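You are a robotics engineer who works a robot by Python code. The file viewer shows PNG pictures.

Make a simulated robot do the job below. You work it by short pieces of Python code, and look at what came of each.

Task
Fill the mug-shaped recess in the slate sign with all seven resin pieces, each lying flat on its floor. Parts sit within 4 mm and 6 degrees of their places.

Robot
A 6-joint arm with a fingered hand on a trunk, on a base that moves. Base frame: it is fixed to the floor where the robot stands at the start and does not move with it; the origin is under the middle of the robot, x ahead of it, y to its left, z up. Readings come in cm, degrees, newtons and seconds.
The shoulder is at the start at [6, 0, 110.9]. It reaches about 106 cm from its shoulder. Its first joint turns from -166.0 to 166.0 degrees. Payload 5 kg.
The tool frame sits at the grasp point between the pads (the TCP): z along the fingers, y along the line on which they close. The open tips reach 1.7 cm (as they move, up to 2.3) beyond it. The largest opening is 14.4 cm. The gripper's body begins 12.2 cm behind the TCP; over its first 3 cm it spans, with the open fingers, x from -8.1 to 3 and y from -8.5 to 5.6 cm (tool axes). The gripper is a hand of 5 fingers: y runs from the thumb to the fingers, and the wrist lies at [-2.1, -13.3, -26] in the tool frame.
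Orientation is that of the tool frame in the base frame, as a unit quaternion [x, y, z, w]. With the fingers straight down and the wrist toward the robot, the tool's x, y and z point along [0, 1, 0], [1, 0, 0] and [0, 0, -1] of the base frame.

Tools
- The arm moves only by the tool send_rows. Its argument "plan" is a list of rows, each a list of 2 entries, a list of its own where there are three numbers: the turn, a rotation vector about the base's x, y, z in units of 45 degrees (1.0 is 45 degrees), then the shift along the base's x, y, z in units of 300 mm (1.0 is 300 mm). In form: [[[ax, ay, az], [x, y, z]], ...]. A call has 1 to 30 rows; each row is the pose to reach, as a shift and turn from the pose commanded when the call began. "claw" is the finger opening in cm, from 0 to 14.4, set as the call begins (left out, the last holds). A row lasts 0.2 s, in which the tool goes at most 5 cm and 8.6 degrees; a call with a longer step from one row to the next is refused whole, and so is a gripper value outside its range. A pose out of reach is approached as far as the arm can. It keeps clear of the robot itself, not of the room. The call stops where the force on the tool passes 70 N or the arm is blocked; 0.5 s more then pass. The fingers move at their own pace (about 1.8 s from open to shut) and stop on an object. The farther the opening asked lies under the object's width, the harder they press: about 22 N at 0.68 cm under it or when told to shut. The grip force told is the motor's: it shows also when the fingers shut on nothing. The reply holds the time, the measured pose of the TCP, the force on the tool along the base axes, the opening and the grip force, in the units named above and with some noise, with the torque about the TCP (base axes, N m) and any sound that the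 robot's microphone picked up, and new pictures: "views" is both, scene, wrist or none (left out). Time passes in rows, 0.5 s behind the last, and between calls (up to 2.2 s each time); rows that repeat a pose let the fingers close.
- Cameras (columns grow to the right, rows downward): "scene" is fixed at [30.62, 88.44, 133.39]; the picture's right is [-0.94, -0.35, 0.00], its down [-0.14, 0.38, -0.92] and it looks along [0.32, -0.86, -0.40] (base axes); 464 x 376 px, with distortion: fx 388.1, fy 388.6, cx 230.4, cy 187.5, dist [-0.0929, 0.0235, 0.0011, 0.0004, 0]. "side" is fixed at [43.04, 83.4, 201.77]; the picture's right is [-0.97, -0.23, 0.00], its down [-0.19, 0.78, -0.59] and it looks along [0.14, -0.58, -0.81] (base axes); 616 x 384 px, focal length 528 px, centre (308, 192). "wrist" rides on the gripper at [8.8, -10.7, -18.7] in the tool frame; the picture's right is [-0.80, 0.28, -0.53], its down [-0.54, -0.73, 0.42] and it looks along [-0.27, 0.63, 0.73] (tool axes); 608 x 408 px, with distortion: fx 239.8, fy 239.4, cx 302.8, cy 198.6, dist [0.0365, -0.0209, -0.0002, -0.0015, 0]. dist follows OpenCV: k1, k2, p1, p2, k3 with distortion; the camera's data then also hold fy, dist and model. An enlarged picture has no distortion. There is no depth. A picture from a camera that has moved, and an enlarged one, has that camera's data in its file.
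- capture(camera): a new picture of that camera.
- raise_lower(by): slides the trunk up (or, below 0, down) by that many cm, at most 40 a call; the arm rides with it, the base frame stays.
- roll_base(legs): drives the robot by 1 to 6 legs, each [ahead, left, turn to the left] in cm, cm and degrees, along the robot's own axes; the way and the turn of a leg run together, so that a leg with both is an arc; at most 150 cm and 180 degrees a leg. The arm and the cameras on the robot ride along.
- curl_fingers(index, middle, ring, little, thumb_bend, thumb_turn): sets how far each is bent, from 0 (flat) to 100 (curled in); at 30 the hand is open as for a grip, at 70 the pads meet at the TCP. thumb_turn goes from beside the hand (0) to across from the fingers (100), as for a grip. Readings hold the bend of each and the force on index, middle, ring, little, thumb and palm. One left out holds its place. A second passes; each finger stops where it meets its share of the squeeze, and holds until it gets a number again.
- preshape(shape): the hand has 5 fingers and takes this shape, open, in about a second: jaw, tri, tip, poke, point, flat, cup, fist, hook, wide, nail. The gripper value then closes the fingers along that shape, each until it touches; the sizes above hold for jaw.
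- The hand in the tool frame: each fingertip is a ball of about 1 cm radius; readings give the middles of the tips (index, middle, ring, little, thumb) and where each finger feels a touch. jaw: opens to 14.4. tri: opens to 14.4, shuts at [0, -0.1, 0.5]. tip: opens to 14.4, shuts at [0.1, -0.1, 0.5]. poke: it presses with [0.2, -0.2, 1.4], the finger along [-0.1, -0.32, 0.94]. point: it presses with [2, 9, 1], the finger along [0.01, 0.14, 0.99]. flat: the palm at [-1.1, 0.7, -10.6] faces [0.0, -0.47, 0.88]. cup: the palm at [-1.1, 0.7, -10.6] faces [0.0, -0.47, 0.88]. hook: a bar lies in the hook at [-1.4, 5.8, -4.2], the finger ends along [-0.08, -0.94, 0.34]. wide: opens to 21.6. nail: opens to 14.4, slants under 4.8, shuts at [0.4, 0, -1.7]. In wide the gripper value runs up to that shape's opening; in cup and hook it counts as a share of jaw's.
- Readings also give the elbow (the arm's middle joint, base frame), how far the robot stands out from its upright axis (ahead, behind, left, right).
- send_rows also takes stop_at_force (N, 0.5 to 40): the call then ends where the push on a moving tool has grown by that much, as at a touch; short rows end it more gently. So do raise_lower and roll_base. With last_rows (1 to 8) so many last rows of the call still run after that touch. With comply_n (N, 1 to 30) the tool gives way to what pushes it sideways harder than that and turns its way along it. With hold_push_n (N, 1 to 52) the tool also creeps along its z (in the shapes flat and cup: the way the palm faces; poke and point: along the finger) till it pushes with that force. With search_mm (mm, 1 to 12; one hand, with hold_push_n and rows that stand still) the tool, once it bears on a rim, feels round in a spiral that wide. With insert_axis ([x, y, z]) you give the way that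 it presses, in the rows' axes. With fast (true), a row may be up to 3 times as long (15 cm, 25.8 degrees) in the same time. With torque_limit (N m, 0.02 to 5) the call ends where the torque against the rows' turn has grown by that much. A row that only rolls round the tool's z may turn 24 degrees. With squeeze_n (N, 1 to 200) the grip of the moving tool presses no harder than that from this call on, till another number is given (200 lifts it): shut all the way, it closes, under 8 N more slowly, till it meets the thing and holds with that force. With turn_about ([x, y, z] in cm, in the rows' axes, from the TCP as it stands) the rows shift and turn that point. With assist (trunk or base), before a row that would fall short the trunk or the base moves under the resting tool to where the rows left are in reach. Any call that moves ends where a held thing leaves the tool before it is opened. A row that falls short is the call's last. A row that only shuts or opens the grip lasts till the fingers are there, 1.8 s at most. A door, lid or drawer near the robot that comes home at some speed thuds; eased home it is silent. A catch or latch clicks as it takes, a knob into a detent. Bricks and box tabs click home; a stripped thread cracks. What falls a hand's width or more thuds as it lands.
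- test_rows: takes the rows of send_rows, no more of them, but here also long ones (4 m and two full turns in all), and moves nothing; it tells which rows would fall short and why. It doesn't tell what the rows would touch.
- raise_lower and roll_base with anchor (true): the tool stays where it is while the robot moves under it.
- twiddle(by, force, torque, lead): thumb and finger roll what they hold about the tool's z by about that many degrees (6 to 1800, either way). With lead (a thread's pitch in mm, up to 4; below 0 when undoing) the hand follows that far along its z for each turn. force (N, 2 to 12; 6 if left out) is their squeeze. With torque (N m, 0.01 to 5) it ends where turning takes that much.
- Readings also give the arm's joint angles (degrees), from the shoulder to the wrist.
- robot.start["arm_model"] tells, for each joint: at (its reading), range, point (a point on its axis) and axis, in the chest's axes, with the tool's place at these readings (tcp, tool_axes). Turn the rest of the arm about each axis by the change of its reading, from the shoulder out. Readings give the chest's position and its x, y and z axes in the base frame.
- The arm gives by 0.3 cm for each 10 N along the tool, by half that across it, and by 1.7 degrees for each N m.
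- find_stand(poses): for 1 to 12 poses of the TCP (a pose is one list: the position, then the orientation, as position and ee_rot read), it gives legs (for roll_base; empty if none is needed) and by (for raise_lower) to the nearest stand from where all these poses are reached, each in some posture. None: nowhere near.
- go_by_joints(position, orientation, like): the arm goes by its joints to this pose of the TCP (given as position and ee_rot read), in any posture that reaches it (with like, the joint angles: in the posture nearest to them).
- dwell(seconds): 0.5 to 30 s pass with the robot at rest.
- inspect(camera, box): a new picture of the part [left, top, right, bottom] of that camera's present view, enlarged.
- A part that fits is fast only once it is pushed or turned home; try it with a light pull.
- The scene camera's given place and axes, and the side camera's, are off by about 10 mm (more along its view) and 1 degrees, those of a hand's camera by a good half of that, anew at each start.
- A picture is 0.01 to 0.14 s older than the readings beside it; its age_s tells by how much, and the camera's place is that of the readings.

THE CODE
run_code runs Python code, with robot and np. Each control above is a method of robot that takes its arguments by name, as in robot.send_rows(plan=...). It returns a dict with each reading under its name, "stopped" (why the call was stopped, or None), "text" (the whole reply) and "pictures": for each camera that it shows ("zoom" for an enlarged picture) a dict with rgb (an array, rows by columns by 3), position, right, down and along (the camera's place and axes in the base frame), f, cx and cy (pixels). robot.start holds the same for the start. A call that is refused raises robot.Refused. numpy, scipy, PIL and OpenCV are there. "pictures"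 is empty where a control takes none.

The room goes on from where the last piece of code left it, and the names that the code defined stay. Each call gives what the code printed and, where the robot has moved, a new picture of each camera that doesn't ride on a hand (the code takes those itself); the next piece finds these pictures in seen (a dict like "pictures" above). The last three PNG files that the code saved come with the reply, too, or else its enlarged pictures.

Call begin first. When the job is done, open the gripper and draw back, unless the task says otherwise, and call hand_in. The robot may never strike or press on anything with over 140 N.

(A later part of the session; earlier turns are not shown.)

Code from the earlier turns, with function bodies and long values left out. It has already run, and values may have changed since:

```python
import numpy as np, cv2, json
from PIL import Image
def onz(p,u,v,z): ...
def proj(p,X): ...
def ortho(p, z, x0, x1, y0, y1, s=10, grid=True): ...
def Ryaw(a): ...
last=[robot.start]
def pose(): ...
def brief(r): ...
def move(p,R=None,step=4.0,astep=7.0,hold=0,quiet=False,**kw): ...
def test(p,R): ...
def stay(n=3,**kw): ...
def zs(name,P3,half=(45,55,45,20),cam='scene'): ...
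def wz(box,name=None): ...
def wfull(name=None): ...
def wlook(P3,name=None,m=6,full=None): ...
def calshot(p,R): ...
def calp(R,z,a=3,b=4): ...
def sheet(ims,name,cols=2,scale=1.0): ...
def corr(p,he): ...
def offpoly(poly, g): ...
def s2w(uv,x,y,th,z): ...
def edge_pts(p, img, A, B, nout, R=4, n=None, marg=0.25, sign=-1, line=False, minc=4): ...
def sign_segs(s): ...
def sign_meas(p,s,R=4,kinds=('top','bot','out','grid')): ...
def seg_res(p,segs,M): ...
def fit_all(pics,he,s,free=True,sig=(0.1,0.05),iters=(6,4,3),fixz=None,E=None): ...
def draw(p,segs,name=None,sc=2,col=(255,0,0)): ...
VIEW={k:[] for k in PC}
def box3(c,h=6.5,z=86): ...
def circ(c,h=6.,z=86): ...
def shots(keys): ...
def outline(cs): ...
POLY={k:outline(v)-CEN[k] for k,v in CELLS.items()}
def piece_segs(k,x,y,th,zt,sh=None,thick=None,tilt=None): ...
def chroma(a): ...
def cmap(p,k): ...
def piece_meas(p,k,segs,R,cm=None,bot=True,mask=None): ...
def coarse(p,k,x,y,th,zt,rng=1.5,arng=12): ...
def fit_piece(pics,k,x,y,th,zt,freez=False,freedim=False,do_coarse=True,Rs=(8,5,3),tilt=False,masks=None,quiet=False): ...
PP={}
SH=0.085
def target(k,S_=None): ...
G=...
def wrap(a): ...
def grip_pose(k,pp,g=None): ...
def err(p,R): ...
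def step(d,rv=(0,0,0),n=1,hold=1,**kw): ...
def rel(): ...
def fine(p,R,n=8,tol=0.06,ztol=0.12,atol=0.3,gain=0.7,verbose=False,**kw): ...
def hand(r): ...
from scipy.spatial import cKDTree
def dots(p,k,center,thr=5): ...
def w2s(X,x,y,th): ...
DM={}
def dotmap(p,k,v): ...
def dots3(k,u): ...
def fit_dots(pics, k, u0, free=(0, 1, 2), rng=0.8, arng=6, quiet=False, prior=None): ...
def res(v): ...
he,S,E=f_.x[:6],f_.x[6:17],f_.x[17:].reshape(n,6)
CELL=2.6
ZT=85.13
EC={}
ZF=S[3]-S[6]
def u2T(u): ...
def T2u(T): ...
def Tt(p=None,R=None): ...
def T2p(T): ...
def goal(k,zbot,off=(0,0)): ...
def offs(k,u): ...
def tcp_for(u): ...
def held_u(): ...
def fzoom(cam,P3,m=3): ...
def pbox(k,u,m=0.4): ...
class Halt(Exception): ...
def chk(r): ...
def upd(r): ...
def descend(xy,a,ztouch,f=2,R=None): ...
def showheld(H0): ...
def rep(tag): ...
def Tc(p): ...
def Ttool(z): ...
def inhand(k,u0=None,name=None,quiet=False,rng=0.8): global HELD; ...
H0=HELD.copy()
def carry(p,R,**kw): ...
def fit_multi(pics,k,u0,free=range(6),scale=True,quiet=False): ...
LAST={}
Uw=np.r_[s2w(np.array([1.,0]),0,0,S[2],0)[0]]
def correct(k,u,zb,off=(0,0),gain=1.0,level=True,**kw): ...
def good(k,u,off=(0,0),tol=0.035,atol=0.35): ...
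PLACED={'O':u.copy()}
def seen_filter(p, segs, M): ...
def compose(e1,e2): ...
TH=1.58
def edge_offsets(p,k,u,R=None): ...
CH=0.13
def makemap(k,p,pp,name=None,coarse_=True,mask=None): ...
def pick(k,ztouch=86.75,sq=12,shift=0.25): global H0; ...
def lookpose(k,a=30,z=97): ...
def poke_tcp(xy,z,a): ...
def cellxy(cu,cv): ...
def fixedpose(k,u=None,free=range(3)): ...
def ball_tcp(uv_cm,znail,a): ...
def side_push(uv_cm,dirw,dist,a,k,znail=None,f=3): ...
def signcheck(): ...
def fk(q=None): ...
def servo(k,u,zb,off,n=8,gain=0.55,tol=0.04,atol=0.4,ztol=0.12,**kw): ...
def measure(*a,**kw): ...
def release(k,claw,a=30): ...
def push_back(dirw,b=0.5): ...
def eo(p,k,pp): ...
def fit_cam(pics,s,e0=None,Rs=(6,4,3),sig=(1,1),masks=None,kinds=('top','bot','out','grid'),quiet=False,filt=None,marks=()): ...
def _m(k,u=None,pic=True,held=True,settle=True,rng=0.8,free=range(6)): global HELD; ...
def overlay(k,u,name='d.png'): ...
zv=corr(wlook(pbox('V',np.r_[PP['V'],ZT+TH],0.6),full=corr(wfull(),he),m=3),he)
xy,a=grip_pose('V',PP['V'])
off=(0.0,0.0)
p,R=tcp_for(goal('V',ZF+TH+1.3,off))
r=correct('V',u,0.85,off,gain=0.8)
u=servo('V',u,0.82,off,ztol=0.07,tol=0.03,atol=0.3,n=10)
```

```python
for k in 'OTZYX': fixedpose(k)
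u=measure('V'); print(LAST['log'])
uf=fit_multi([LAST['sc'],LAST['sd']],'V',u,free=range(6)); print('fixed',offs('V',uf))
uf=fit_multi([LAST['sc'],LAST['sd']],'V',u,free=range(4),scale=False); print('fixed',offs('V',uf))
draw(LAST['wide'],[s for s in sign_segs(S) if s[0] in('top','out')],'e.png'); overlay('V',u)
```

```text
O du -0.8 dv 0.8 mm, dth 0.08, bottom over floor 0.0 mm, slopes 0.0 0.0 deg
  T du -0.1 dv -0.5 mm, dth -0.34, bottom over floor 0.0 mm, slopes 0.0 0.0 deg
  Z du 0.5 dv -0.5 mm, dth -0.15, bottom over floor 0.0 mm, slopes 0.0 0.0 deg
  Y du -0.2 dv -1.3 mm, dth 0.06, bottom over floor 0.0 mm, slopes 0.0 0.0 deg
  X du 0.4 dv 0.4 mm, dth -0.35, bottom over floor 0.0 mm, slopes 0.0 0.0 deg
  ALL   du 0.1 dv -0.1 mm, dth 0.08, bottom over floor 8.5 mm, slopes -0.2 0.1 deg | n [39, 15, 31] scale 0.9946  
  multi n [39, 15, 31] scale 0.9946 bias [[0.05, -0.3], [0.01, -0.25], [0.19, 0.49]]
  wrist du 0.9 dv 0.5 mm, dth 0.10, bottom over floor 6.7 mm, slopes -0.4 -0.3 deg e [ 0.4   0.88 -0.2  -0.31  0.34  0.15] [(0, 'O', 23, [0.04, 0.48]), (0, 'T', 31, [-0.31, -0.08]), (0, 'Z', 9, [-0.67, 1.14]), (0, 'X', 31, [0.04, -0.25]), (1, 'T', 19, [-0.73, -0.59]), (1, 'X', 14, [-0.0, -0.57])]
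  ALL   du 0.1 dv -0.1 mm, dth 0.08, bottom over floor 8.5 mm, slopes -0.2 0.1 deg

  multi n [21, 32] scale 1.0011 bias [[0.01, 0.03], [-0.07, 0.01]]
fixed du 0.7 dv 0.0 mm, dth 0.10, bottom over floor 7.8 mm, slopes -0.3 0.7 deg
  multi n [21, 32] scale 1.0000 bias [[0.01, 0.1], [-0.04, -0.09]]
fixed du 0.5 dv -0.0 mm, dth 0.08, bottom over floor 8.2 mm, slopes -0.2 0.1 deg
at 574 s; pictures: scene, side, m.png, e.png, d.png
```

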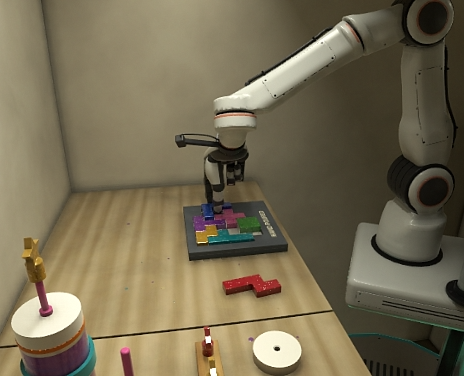

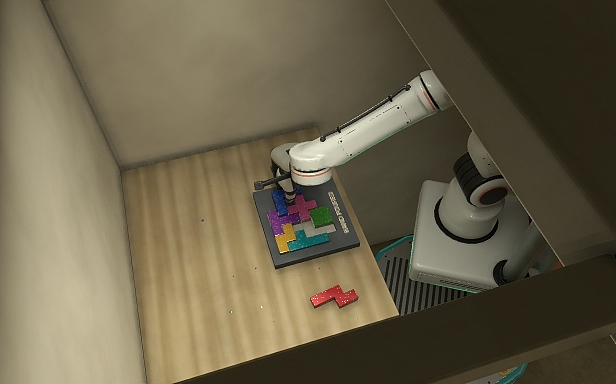

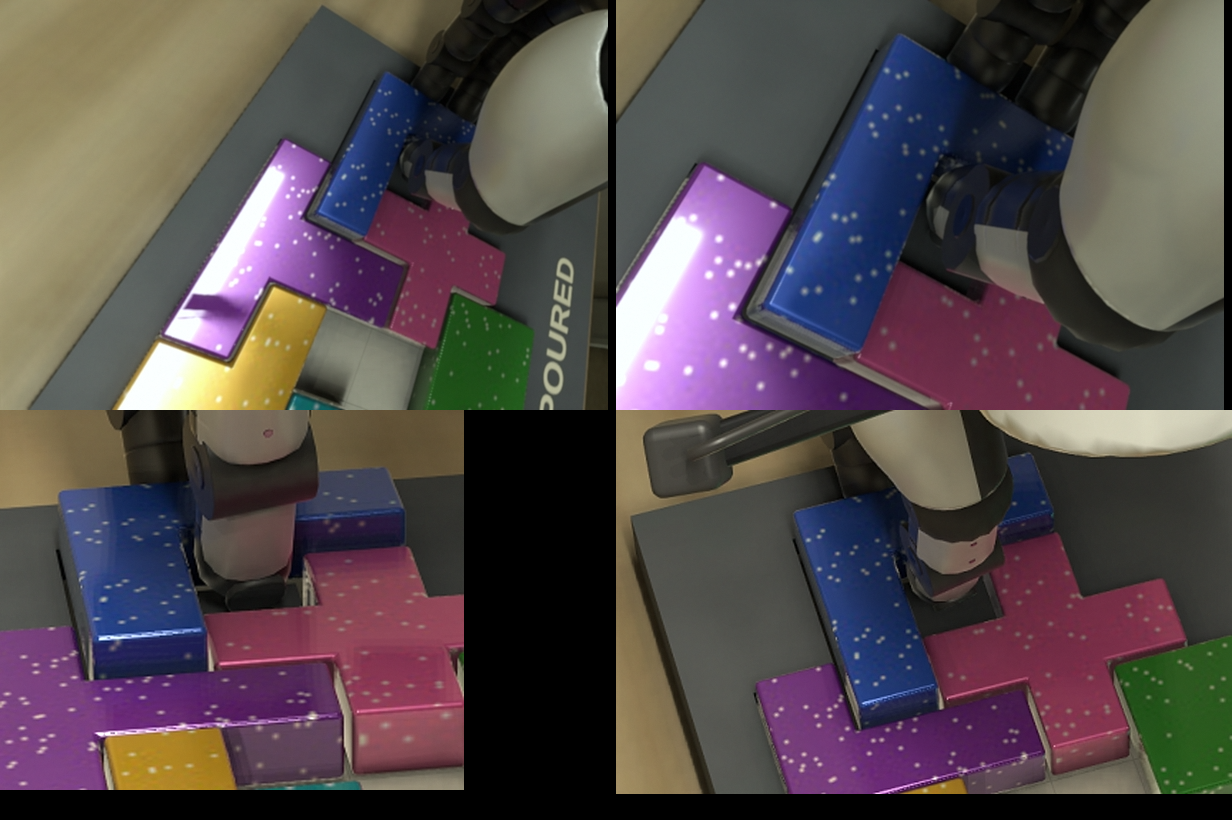

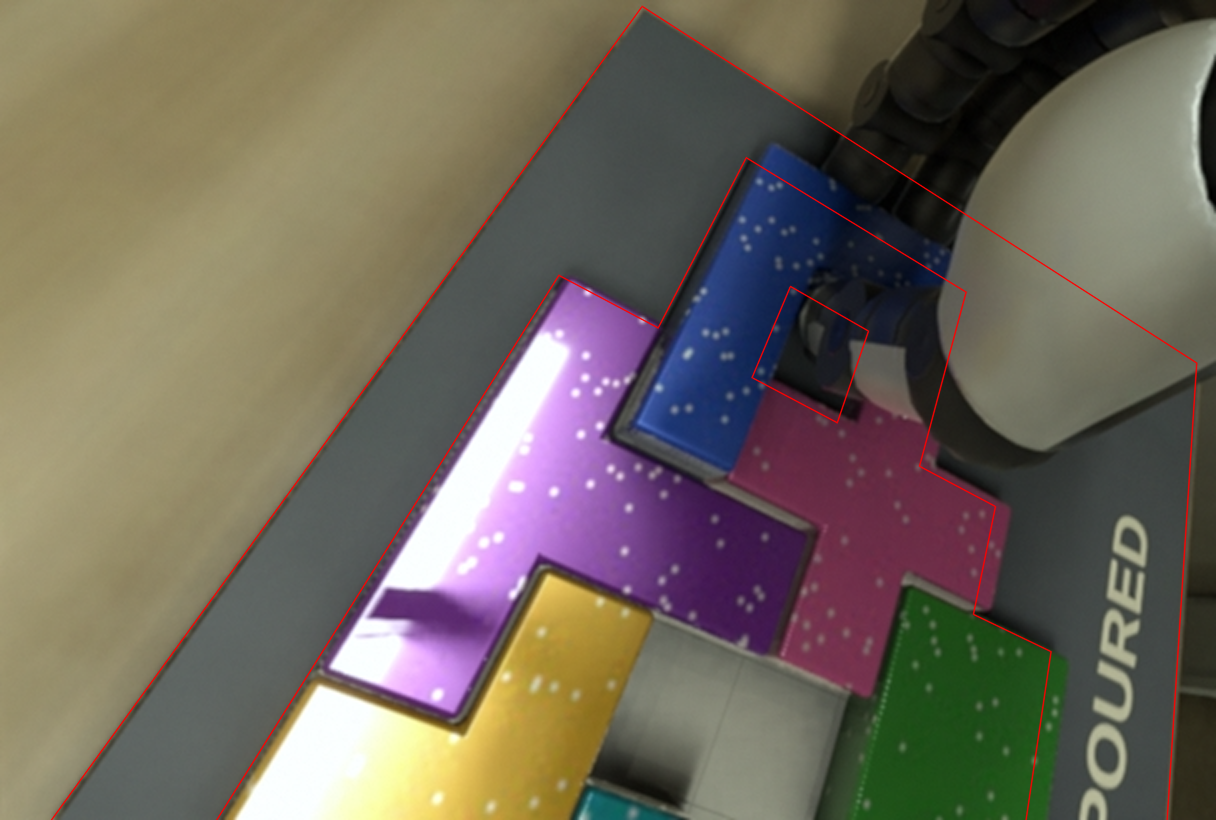

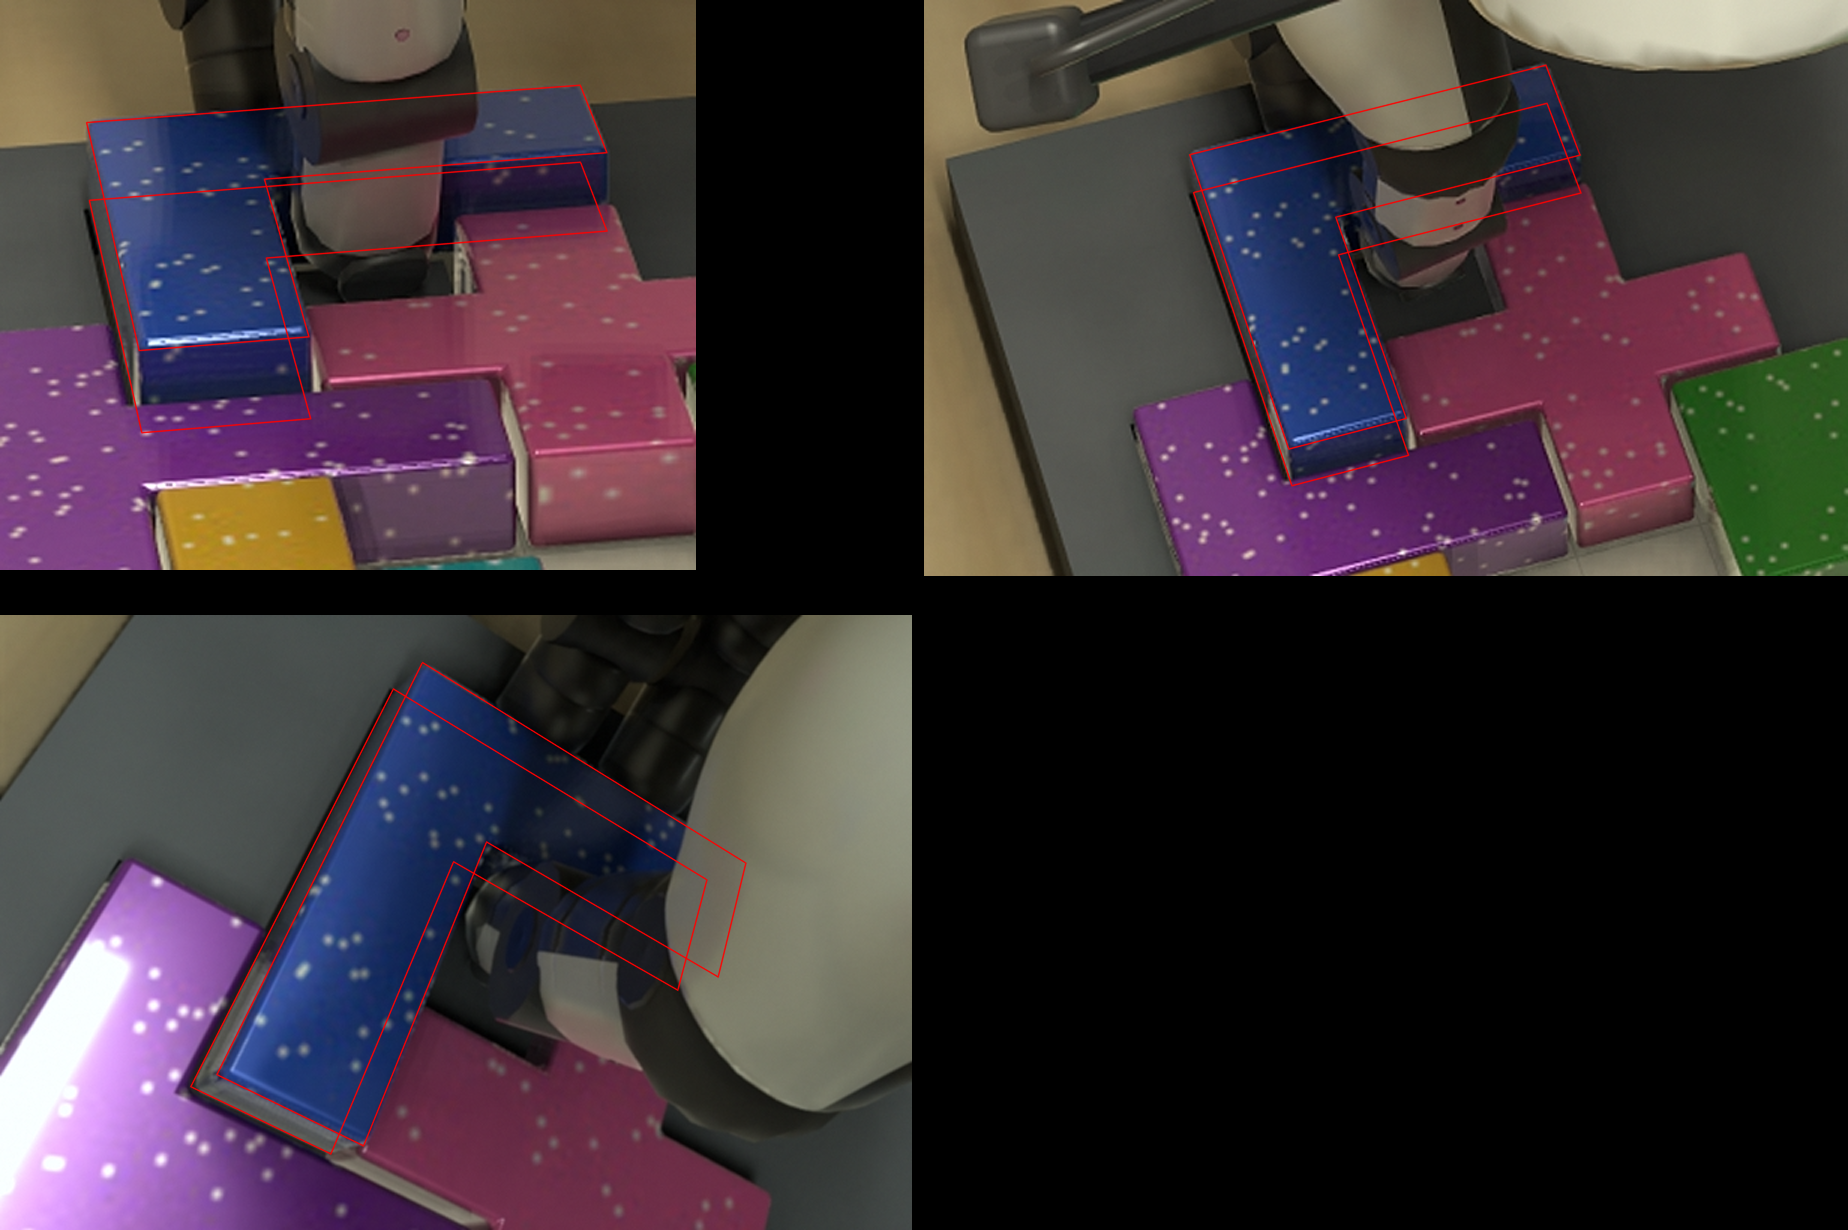

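```python
u=release('V',3.2,a=-10)
```

```text
op 3.21 ff [0.1, 0.2, 0.0, 0.1, 1.4, 0.0] tips [[1.17, 2.62, 0.48], [-1.18, 2.64, 0.5], [-0.03, -2.67, 0.44]] touch [None, None, None, None, [0.42, -3.21, 1.8]]
t 580.9 p [69.44, 0.24, 97.06] yaw -9.8 z [ 0.002  0.004 -1.   ] F [-0.6, 0.1, -1.0] op 3.26 gf 0.2 stop None
  ALL   du 0.7 dv 0.4 mm, dth -0.08, bottom over floor 0.0 mm, slopes -0.1 -0.0 deg | n [51, 31, 49] scale 0.9984  
  multi n [51, 31, 49] scale 0.9984 bias [[0.19, 0.02], [0.07, -0.28], [-0.06, 0.52]]
  wrist du 0.8 dv 0.3 mm, dth -0.04, bottom over floor -0.6 mm, slopes 0.0 0.1 deg e [ 0.06 -0.02  0.18  0.07  0.18 -0.02] [(0, 'O', 28, [-0.06, -0.15]), (0, 'T', 55, [0.02, -0.04]), (0, 'Z', 21, [-0.17, -0.19]), (0, 'Y', 20, [0.03, 0.05]), (0, 'X', 13, [0.41, -0.14]), (1, 'T', 33, [-0.02, 0.17]), (1, 'X', 8, [0.73, -0.07])]
  ALL   du 0.7 dv 0.4 mm, dth -0.08, bottom over floor 0.0 mm, slopes -0.1 -0.0 deg
at 581 s; pictures: scene, side, m.png
```

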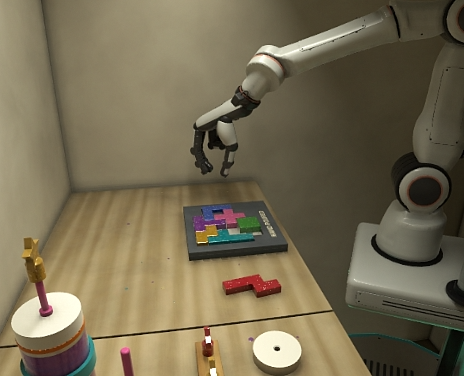

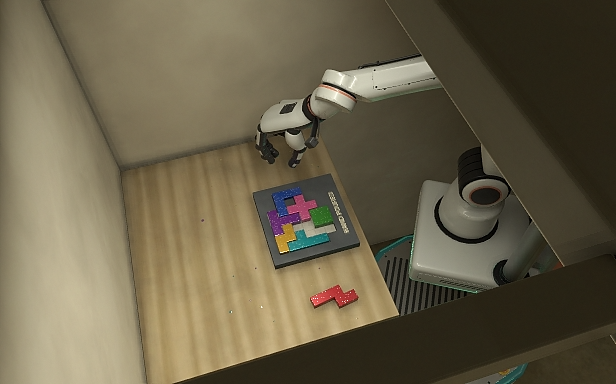

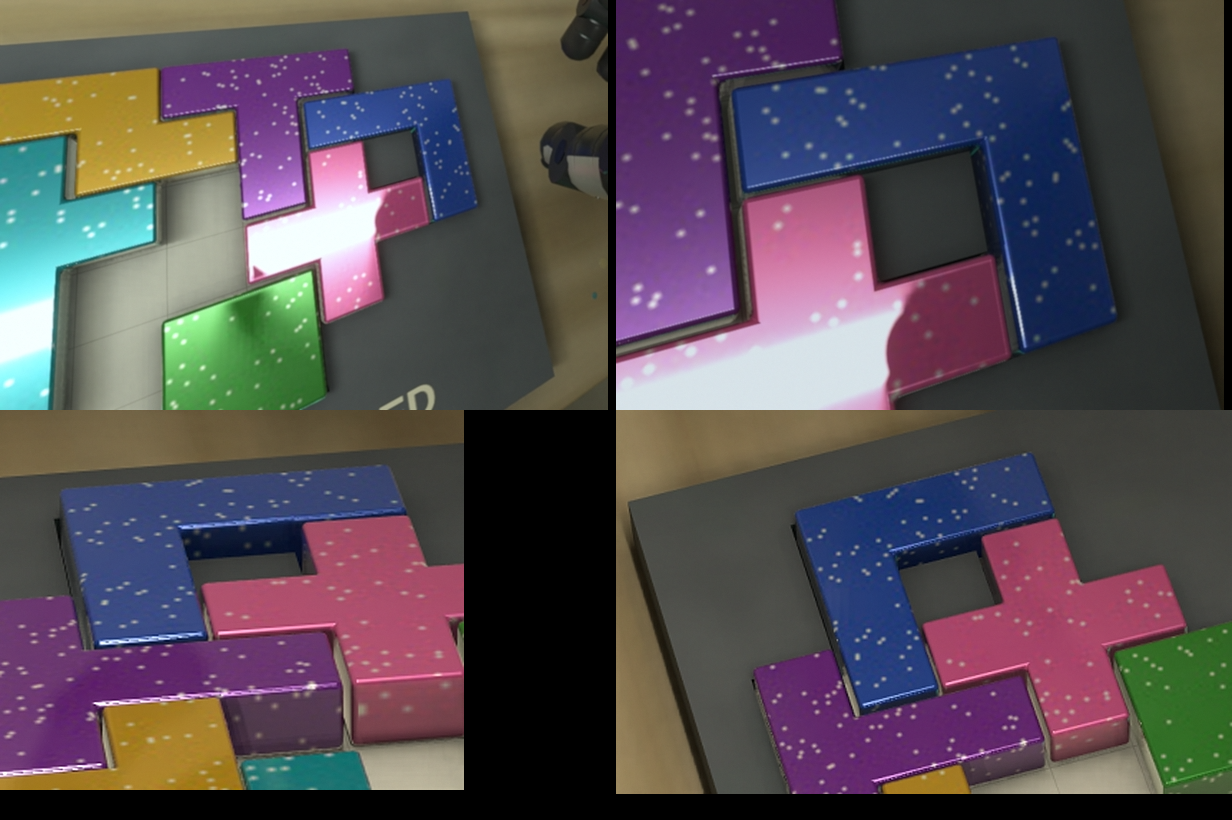

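```python
PLACED['V'][4:]=0; PLACED['V'][3]=ZF+TH
upd(robot.preshape(shape='poke')); stay(5)
side_push((2*CELL-1.33,5.3*CELL),Uw,0.9,30,'O',f=2.5); push_back(Uw,0.35); fixedpose('O')
side_push((2.5*CELL,2.68*CELL),Uw,0.85,30,'T',f=2.5,znail=ZF+0.25); push_back(Uw,0.35)
step([0,0,5],n=3); move([62,20,99],Ryaw(-10))
for k in 'OTZYXV': fixedpose(k)
```

```text
fine 7 [ 0.017  0.013 -0.181] [ 0.14 -0.21 -0.1 ]
[-2.0, 0.6, 1.7] [2.8, 0.0, 0.0, 0.0, 0.2, 0.1] [[0.23, 0.24, 1.04], None, None, None, None] stopped in row 10:
  O du 0.7 dv 0.2 mm, dth -0.32, bottom over floor 0.0 mm, slopes 0.0 0.0 deg
fine 0 [0.016 0.016 0.069] [ 0.1  -0.06  0.16]
[-1.7, 1.5, 0.7] [2.3, 0.0, 0.1, 0.1, 0.1, 0.1] [[-0.5, 0.11, 0.26], None, None, None, None] stopped in row 14:
t 610.5 p [62.01, 20.2, 99.12] yaw -10.1 z [ 0.006 -0.    -1.   ] F [-0.4, 0.8, -0.3] op 0.02 gf 0.1 stop None
  O du 0.6 dv 0.3 mm, dth -0.34, bottom over floor 0.0 mm, slopes 0.0 0.0 deg
  T du 0.9 dv -0.0 mm, dth 1.07, bottom over floor 0.0 mm, slopes 0.0 0.0 deg
  Z du 0.6 dv -0.2 mm, dth -0.45, bottom over floor 0.0 mm, slopes 0.0 0.0 deg
  Y du -0.3 dv -1.1 mm, dth -0.02, bottom over floor 0.0 mm, slopes 0.0 0.0 deg
  X du 0.8 dv 0.4 mm, dth 0.10, bottom over floor 0.0 mm, slopes 0.0 0.0 deg
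Traceback (most recent call last):
  File "code77", line 7, in <module>
    for k in 'OTZYXV': fixedpose(k)
                       ~~~~~~~~~^^^
  File "code48", line 5, in fixedpose
    uu=fit_multi([sc,sd],k,u,free=free,scale=False,quiet=True)[:6]; PLACED[k]=uu; print(' ',k,offs(k,uu)); return uu
       ~~~~~~~~~^^^^^^^^^^^^^^^^^^^^^^^^^^^^^^^^^^^^^^^^^^^^^^
  File "code33", line 19, in fit_multi
    f=least_squares(res,u[free],loss='cauchy',f_scale=1.0); u[free]=f.x
  File "code33", line 18, in res
    return L if each else np.r_[np.concatenate(L).ravel(),(v[6]-1)/0.01]
                                ~~~~~~~~~~~~~~^^^
ValueError: need at least one array to concatenate
at 610 s; pictures: scene, side, 1260_zoom.png, 1261_zoom.png, 1262_zoom.png
```

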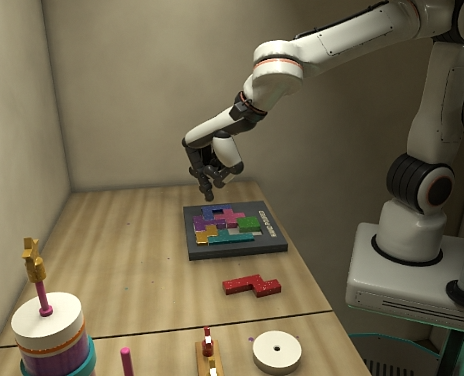

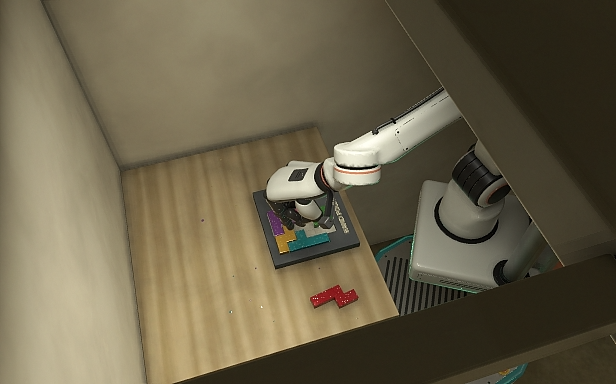

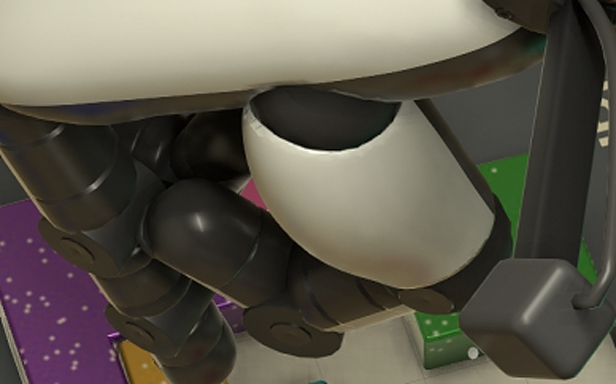

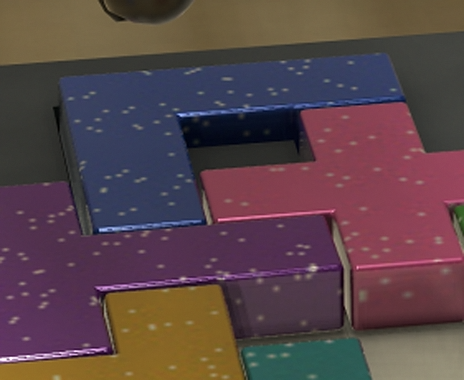

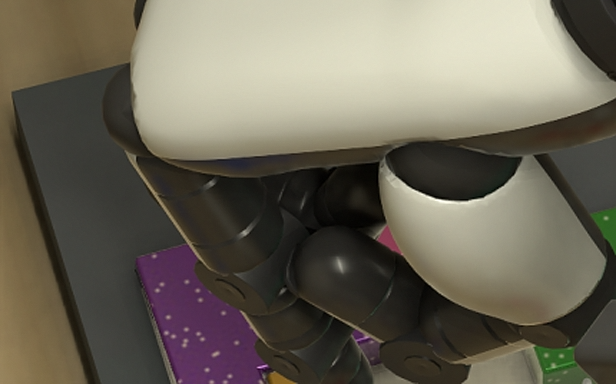

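```python
SCn=corr(robot.start['pictures']['scene'],EC['scene'])
for nm,uv,z in (('disc',(277,351),ZT+2.5),('toy',(207,345),ZT+2),('toytop',(207,328),ZT+5),('rod top',(126,349),ZT+10),('stack top',(45,312),ZT+14),('stack top',(45,312),ZT+18)):
    print(nm,onz(SCn,*uv,z).round(1))
upd(robot.preshape(shape='tri')); stay(4,claw=9)
move([56,25,100],Ryaw(10),hold=2); upd(robot.dwell(seconds=0.5))
F=corr(wfull('f.png'),he)
Image.fromarray(ortho(F,ZT+1,25,85,15,80,10)).save('o.png')
for k in 'OTZYXV':
    try: fixedpose(k)
    except Exception as ex: print(k,'hidden')
```

```text
disc [40.6 45.2 87.6]
toy [51.1 47.3 87.1]
toytop [51.2 46.9 90.1]
rod top [56.9 58.8 95.1]
stack top [67.5 60.7 99.1]
stack top [ 63.3  63.9 103.1]
t 614.3 p [56.13, 24.84, 100.01] yaw 10.0 z [ 0.003 -0.005 -1.   ] F [0.1, -0.3, -0.6] op 8.92 gf 0.0 stop None
  O du 0.6 dv 0.3 mm, dth -0.36, bottom over floor 0.0 mm, slopes 0.0 0.0 deg
  T du 1.0 dv 0.0 mm, dth 1.04, bottom over floor 0.0 mm, slopes 0.0 0.0 deg
  Z du 0.6 dv -0.2 mm, dth -0.48, bottom over floor 0.0 mm, slopes 0.0 0.0 deg
  Y du -0.2 dv -1.1 mm, dth -0.02, bottom over floor 0.0 mm, slopes 0.0 0.0 deg
  X du 0.8 dv 0.3 mm, dth 0.09, bottom over floor 0.0 mm, slopes 0.0 0.0 deg
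  V du 0.9 dv 0.5 mm, dth -0.00, bottom over floor 0.0 mm, slopes 0.0 0.0 deg
at 615 s; pictures: scene, side, f.png, o.png
```

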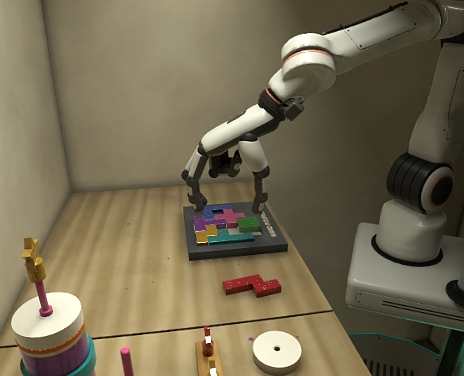

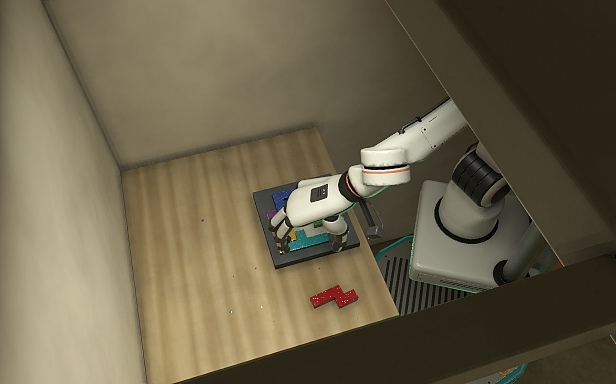

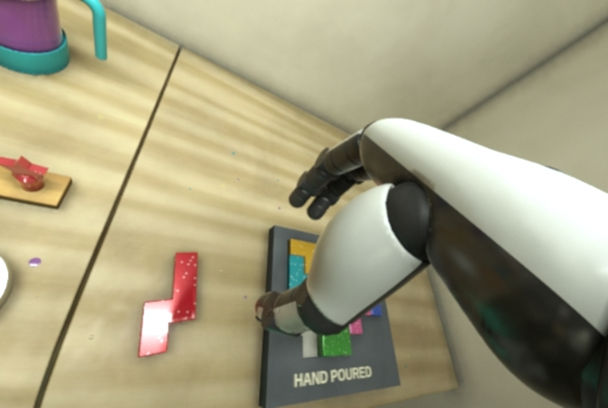

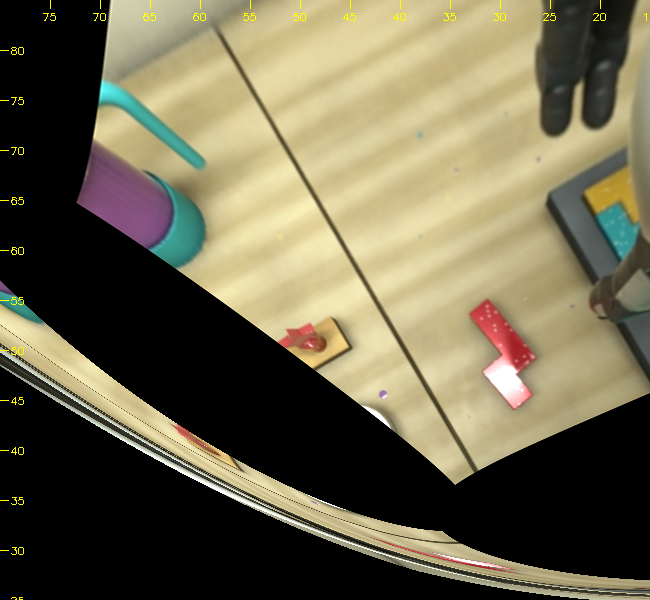

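```python
G['N']=((2,3.68),180,2,'tri')
xy,a=grip_pose('N',PP['N']); R=Ryaw(a); M=R.as_matrix()
p=np.r_[PP['N'][:2],ZT+11]-3*M[:,0]+0*M[:,1]
print(test(p,R)['text'].split('\n')[0])
move(p,R,step=2,astep=5,hold=2,claw=11); upd(robot.dwell(seconds=0.5)); print(last[0]['joint angles'])
zn=corr(wlook(pbox('N',np.r_[PP['N'],ZT+TH],0.8),full=corr(wfull('f.png'),he),m=3),he)
dots.__defaults__=(6,); v,im=makemap('N',zn,PP['N'],'a.png'); dots.__defaults__=(3,); PP['N']=v[:3]; eo(zn,'N',PP['N']); eo(corr(VIEW['N'][0],he),'N',PP['N'])
```

```text
every row is in reach
t 617.7 p [46.99, 27.48, 96.11] yaw -48.3 z [ 0.003 -0.001 -1.   ] F [-0.5, 1.2, -0.1] op 10.95 gf 0.0 stop None
[-67.2, -0.2, 0.0, 113.0, -65.4, 103.6, 91.0]
N [ 49.495  29.345 129.451  86.439   0.085   1.58    0.      0.   ] n 70 med 0.20
N 8 dots
N dots [ 49.495  29.345 129.453  86.568   0.      0.   ] n [8] of 8 med 0.00
[(0, -1, -0.23, -0.01), (-1, 0, -0.38, -0.2), (0, -1, -0.32, 0.01), (1, 0, 0.29, -0.05), (0, 1, 0.15, -2.05), (1, 0, 0.38, -0.11), (0, 1, -0.03, 0.02), (-1, 0, -0.47, -0.02)]
N dots [ 49.121  29.446 123.451  86.71    0.      0.   ] n [1] of 8 med 0.00
[(0, 1, 0.15, 0.08), (1, 0, 0.1, -0.62), (-1, 0, -0.17, 0.35)]
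at 618 s; pictures: scene, side, f.png, a.png
```

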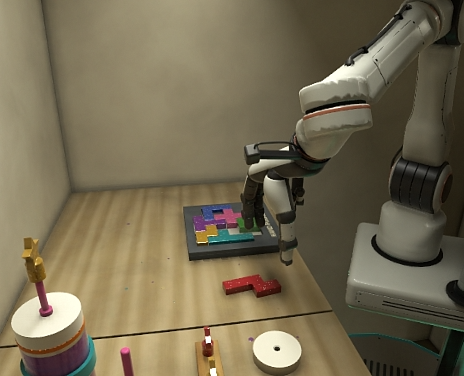

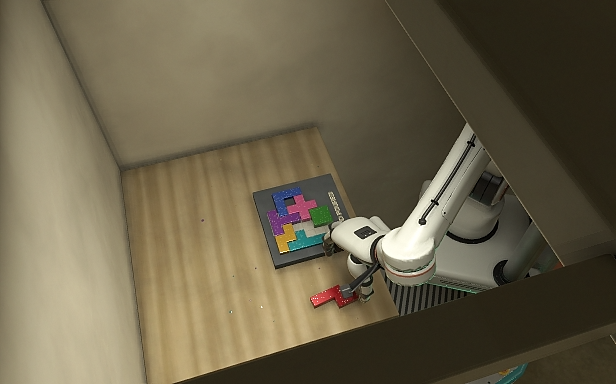

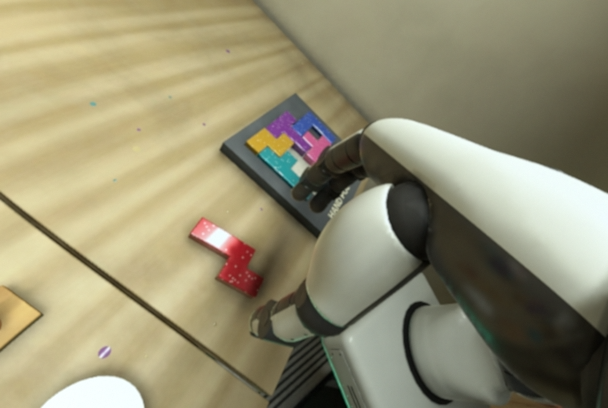

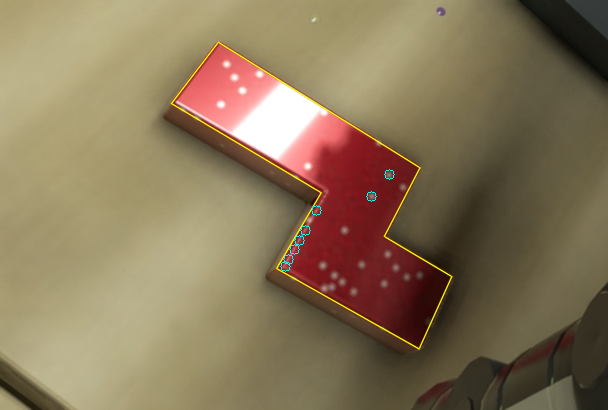

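```python
_cmap=cmap
def cmap(p,k):
    if k!='N': return _cmap(p,k)
    c=chroma(cv2.GaussianBlur(p['rgb'].astype(np.float32),(0,0),0.8))
    return np.clip((c[...,0]-c[...,1]-0.02)/0.3,0,1)**0.7*100
dots.__defaults__=(5,); v,im=makemap('N',zn,PP['N'],'a.png'); PP['N']=v[:3]; eo(zn,'N',PP['N'])
p=np.r_[PP['N'][:2],ZT+11]-5*M[:,0]-4*M[:,1]
move(p+np.array([3,0,0]),Ryaw(-25),step=2,astep=5,hold=2); upd(robot.dwell(seconds=0.5))
zn2=corr(wlook(pbox('N',np.r_[PP['N'],ZT+TH],0.8),full=corr(wfull(),he),m=3),he)
eo(zn2,'N',PP['N'])
uu=fit_dots([zn2],'N',np.r_[PP['N'],ZT+TH],free=range(4))
new=dotmap(zn2,'N',uu); dd,_=cKDTree(DM['N']).query(new); print(len(new),(dd>0.12).sum())
DM['N']=np.r_[DM['N'],new[dd>0.12]]; dots.__defaults__=(3,)
im=draw(zn2,[s for s in piece_segs('N',*uu[:3],uu[3]-CH) if s[0]=='top'],sc=1,col=(255,255,0))
for q in proj(zn2,dots3('N',uu)): cv2.circle(im,(int(q[0]),int(q[1])),5,(0,255,255),1)
Image.fromarray(im).save('b.png')
```

```text
N [ 49.457  29.449 129.335  86.768   0.085   1.58    0.      0.   ] n 88 med 0.50
N 30 dots
N dots [ 49.457  29.449 129.337  86.899   0.      0.   ] n [30] of 30 med 0.01
[(0, -1, -0.23, 0.02), (-1, 0, -0.38, 0.27), (0, -1, -0.32, -0.24), (1, 0, 0.29, 0.21), (0, 1, 0.15, 0.03), (1, 0, 0.38, 0.44), (0, 1, -0.04, -0.04), (-1, 0, -0.47, 0.09)]
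t 620.4 p [46.23, 28.97, 95.96] yaw -25.2 z [-0.     0.004 -1.   ] F [0.4, 0.2, 0.3] op 10.95 gf 0.0 stop None
N dots [ 49.163  29.409 129.268  86.764   0.      0.   ] n [23] of 30 med 0.06
[(0, -1, -0.07, 0.12), (-1, 0, -0.51, 0.33), (0, -1, -0.16, 0.02), (1, 0, 0.42, 0.4), (0, 1, -0.02, 0.11), (1, 0, 0.51, -0.38), (0, 1, -0.2, -0.08), (-1, 0, -0.6, 0.02)]
N dots [ 49.163  29.409 129.268  86.764   0.      0.   ] n [23] of 30 med 0.06
29 6
at 621 s; pictures: scene, side, a.png, b.png
```

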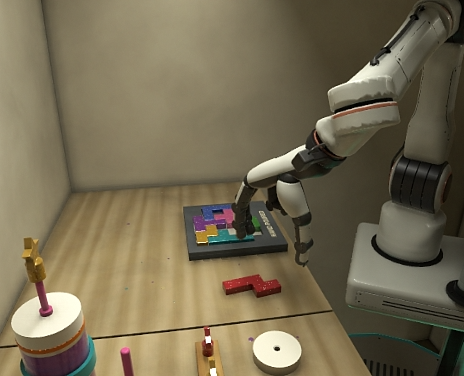

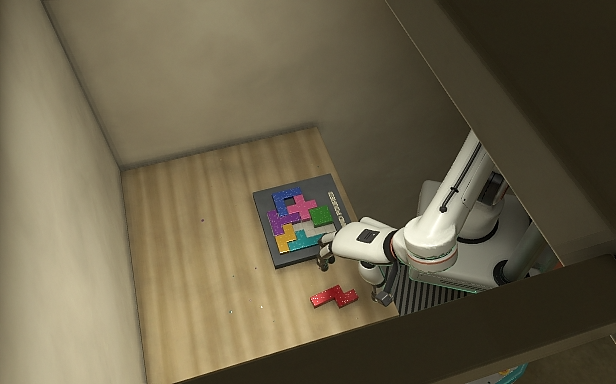

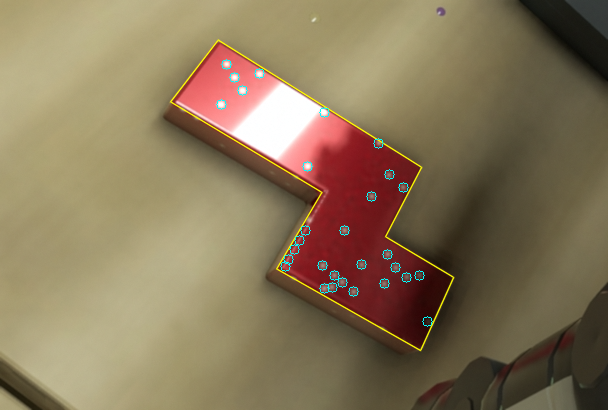

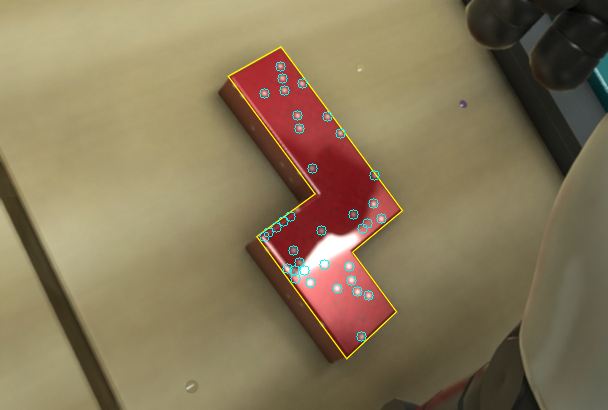

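```python
poly=offpoly(POLY['N']*CELL,-SH).astype(np.float32)
bad=[(cv2.pointPolygonTest(poly,(float(a[0]),float(a[1])),True)<0.25 and abs(a[1]-0.1*CELL)<0.45 and a[0]>0.3) for a in DM['N']]
DM['N']=DM['N'][~np.array(bad)]; print(sum(bad),len(DM['N']))
G['N']=((2,3.7),180,2,'tri'); PP['N']=np.array([49.4,29.42,129.35])
xy,a=grip_pose('N',PP['N'])
move([*xy,ZT+8],Ryaw(a),step=2,astep=5,hold=4,claw=6.8); upd(robot.dwell(seconds=0.5))
z=corr(wlook(pbox('N',np.r_[PP['N'],ZT+TH]),full=corr(wfull(),he),m=3),he)
uu=fit_dots([z],'N',np.r_[PP['N'],ZT+TH],free=range(4)); PP['N']=uu[:3]
u=pick('N',shift=0.2)
zs('c.png',[*u[:2],ZT+2],half=(35,35,35,22));
```

```text
5 31
t 623.0 p [48.67, 29.28, 93.08] yaw -50.2 z [-0.003 -0.003 -1.   ] F [0.1, 0.0, 0.2] op 6.77 gf 0.0 stop None
N dots [ 49.252  29.344 129.433  86.863   0.      0.   ] n [22] of 31 med 0.09
t 624.4 p [48.95, 29.3, 89.14] yaw -50.6 z [-0.001  0.002 -1.   ] F [0.0, 0.3, -0.4] op 6.77 gf 0.0 stop None
fine 1 [ 0.043  0.03  -0.17 ] [-0.22 -0.08  0.02]
t 629.3 p [48.68, 28.8, 86.8] yaw -50.6 z [-0.001  0.002 -1.   ] F [0.6, -0.2, -0.6] op 6.77 gf 0.0 stop stopped in row 13: the force on the tool changed by as much as was asked; the commanded pose now lies on the row's line, as far along as the tool got
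  op 6.77 ff [0.0, 0.0, 0.0, 0.1, 0.0, 0.0] tips [[1.23, 4.45, 0.61], [-1.16, 4.35, 0.51], [0.02, -4.48, 0.44]] touch None
t 631.6 p [48.78, 28.9, 86.63] yaw -50.6 z [-0.001  0.004 -1.   ] F [-0.3, -0.1, 0.5] op 4.57 gf 12.0 stop None
  op 4.57 ff [5.8, 6.2, 0.1, 0.1, 13.1, 0.0] tips [[1.22, 3.19, 0.49], [-1.3, 3.25, 0.57], [0.02, -3.58, 0.37]] touch [[1.21, 2.42, 0.54], [-1.35, 2.43, 0.6], None, None, [0.08, -2.78, 0.52]]
N dots [ 49.424  29.392 129.634  86.884  -0.001   0.007] n [20] of 31 med 0.07
   held [ 0.795  0.045 -0.096] rot [0. 0. 0.] op 4.57 gf 12.0 [5.8, 6.2, 0.1, 0.1, 13.1, 0.0]
N dots [ 49.543  29.318 128.982  87.693   0.01    0.01 ] n [21] of 31 med 0.11
   held [ 0.809  0.057 -0.082] rot [-0.02  0.6   0.6 ] op 4.54 gf 12.2 [6.2, 5.8, 0.0, 0.0, 11.9, 0.0]
   held [ 0.81   0.053 -0.089] rot [0.04 0.6  0.61] op 4.54 gf 12.2 [6.1, 5.8, 0.1, 0.1, 12.0, 0.0]
  op 4.54 ff [6.1, 5.8, 0.1, 0.1, 12.0, 0.0] tips [[1.22, 3.19, 0.49], [-1.3, 3.25, 0.57], [0.09, -3.63, 0.37]] touch [[1.2, 2.39, 0.51], [-1.27, 2.43, 0.67], None, None, [0.15, -2.68, 0.38]]
at 634 s; pictures: scene, side, a.png, c.png
```

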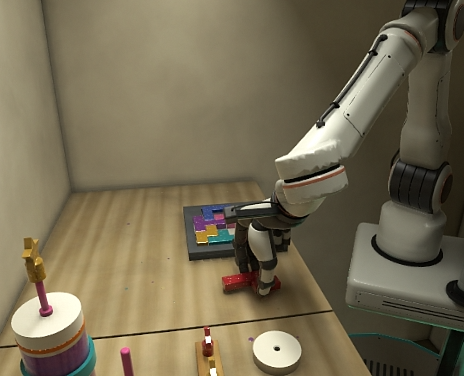

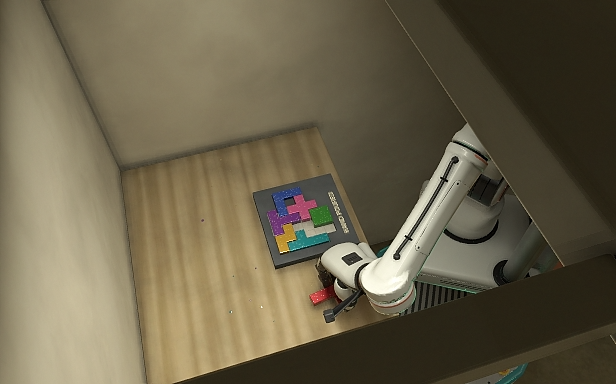

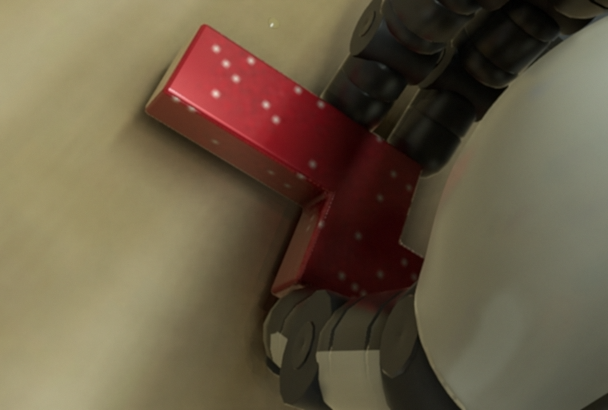

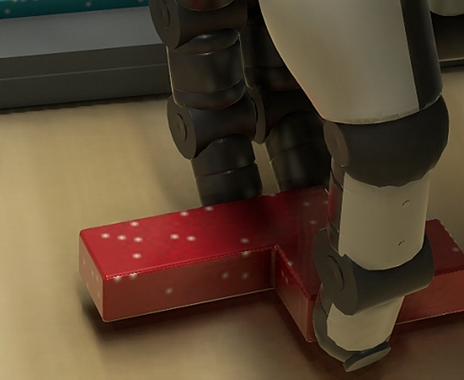

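```python
r=step([0,0,-1.2],n=12,hold=0,stop_at_force=2); brief(r)
stay(5,claw=6.6)
Mx=pose()[1].as_matrix()[:,0]
step([0,0,0.25],n=1); step(Mx*0.33,n=3,hold=2)
u,z=inhand('N',np.r_[u[:3],ZT+TH,0,0]); showheld(H0)
r=step([0,0,-0.7],n=7,hold=0,stop_at_force=2); brief(r); hand(r)
u,z=inhand('N',np.r_[u[:3],ZT+TH,0,0]); showheld(H0)
```

```text
t 636.4 p [48.87, 28.78, 86.74] yaw -50.6 z [-0.001  0.002 -1.   ] F [0.0, 0.6, 1.5] op 4.46 gf 11.9 stop stopped in row 10: the force on the tool changed by as much as was asked; the commanded pose now lies on the row's line, as far along as the tool got
N dots [ 50.026  28.771 129.99   86.731   0.003   0.002] n [24] of 31 med 0.06
   held [0.56  0.731 0.206] rot [-0.19 -0.05 -0.38] op 6.63 gf 0.0 [0.0, 0.1, 0.0, 0.0, 0.0, 0.0]
t 641.8 p [49.03, 29.15, 86.85] yaw -50.6 z [ 0.002  0.001 -1.   ] F [0.4, -0.7, 0.6] op 6.64 gf 0.1 stop stopped in row 5: the force on the tool changed by as much as was asked; the commanded pose now lies on the row's line, as far along as the tool got
  op 6.64 ff [0.4, 0.7, 0.1, 0.0, 0.0, 0.1] tips [[1.25, 4.35, 0.59], [-1.29, 4.21, 0.64], [0.07, -4.58, 0.42]] touch [[1.69, 4.48, 1.67], [-1.87, 4.09, 1.7], None, None, None]
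N dots [ 50.03   28.906 129.957  86.789   0.      0.003] n [23] of 31 med 0.05
   held [ 0.529  0.834 -0.063] rot [ 0.01 -0.07 -0.35] op 6.64 gf 0.1 [0.4, 0.7, 0.1, 0.0, 0.0, 0.1]
at 642 s; pictures: scene, side, 1317_zoom.png, 1320_zoom.png
```

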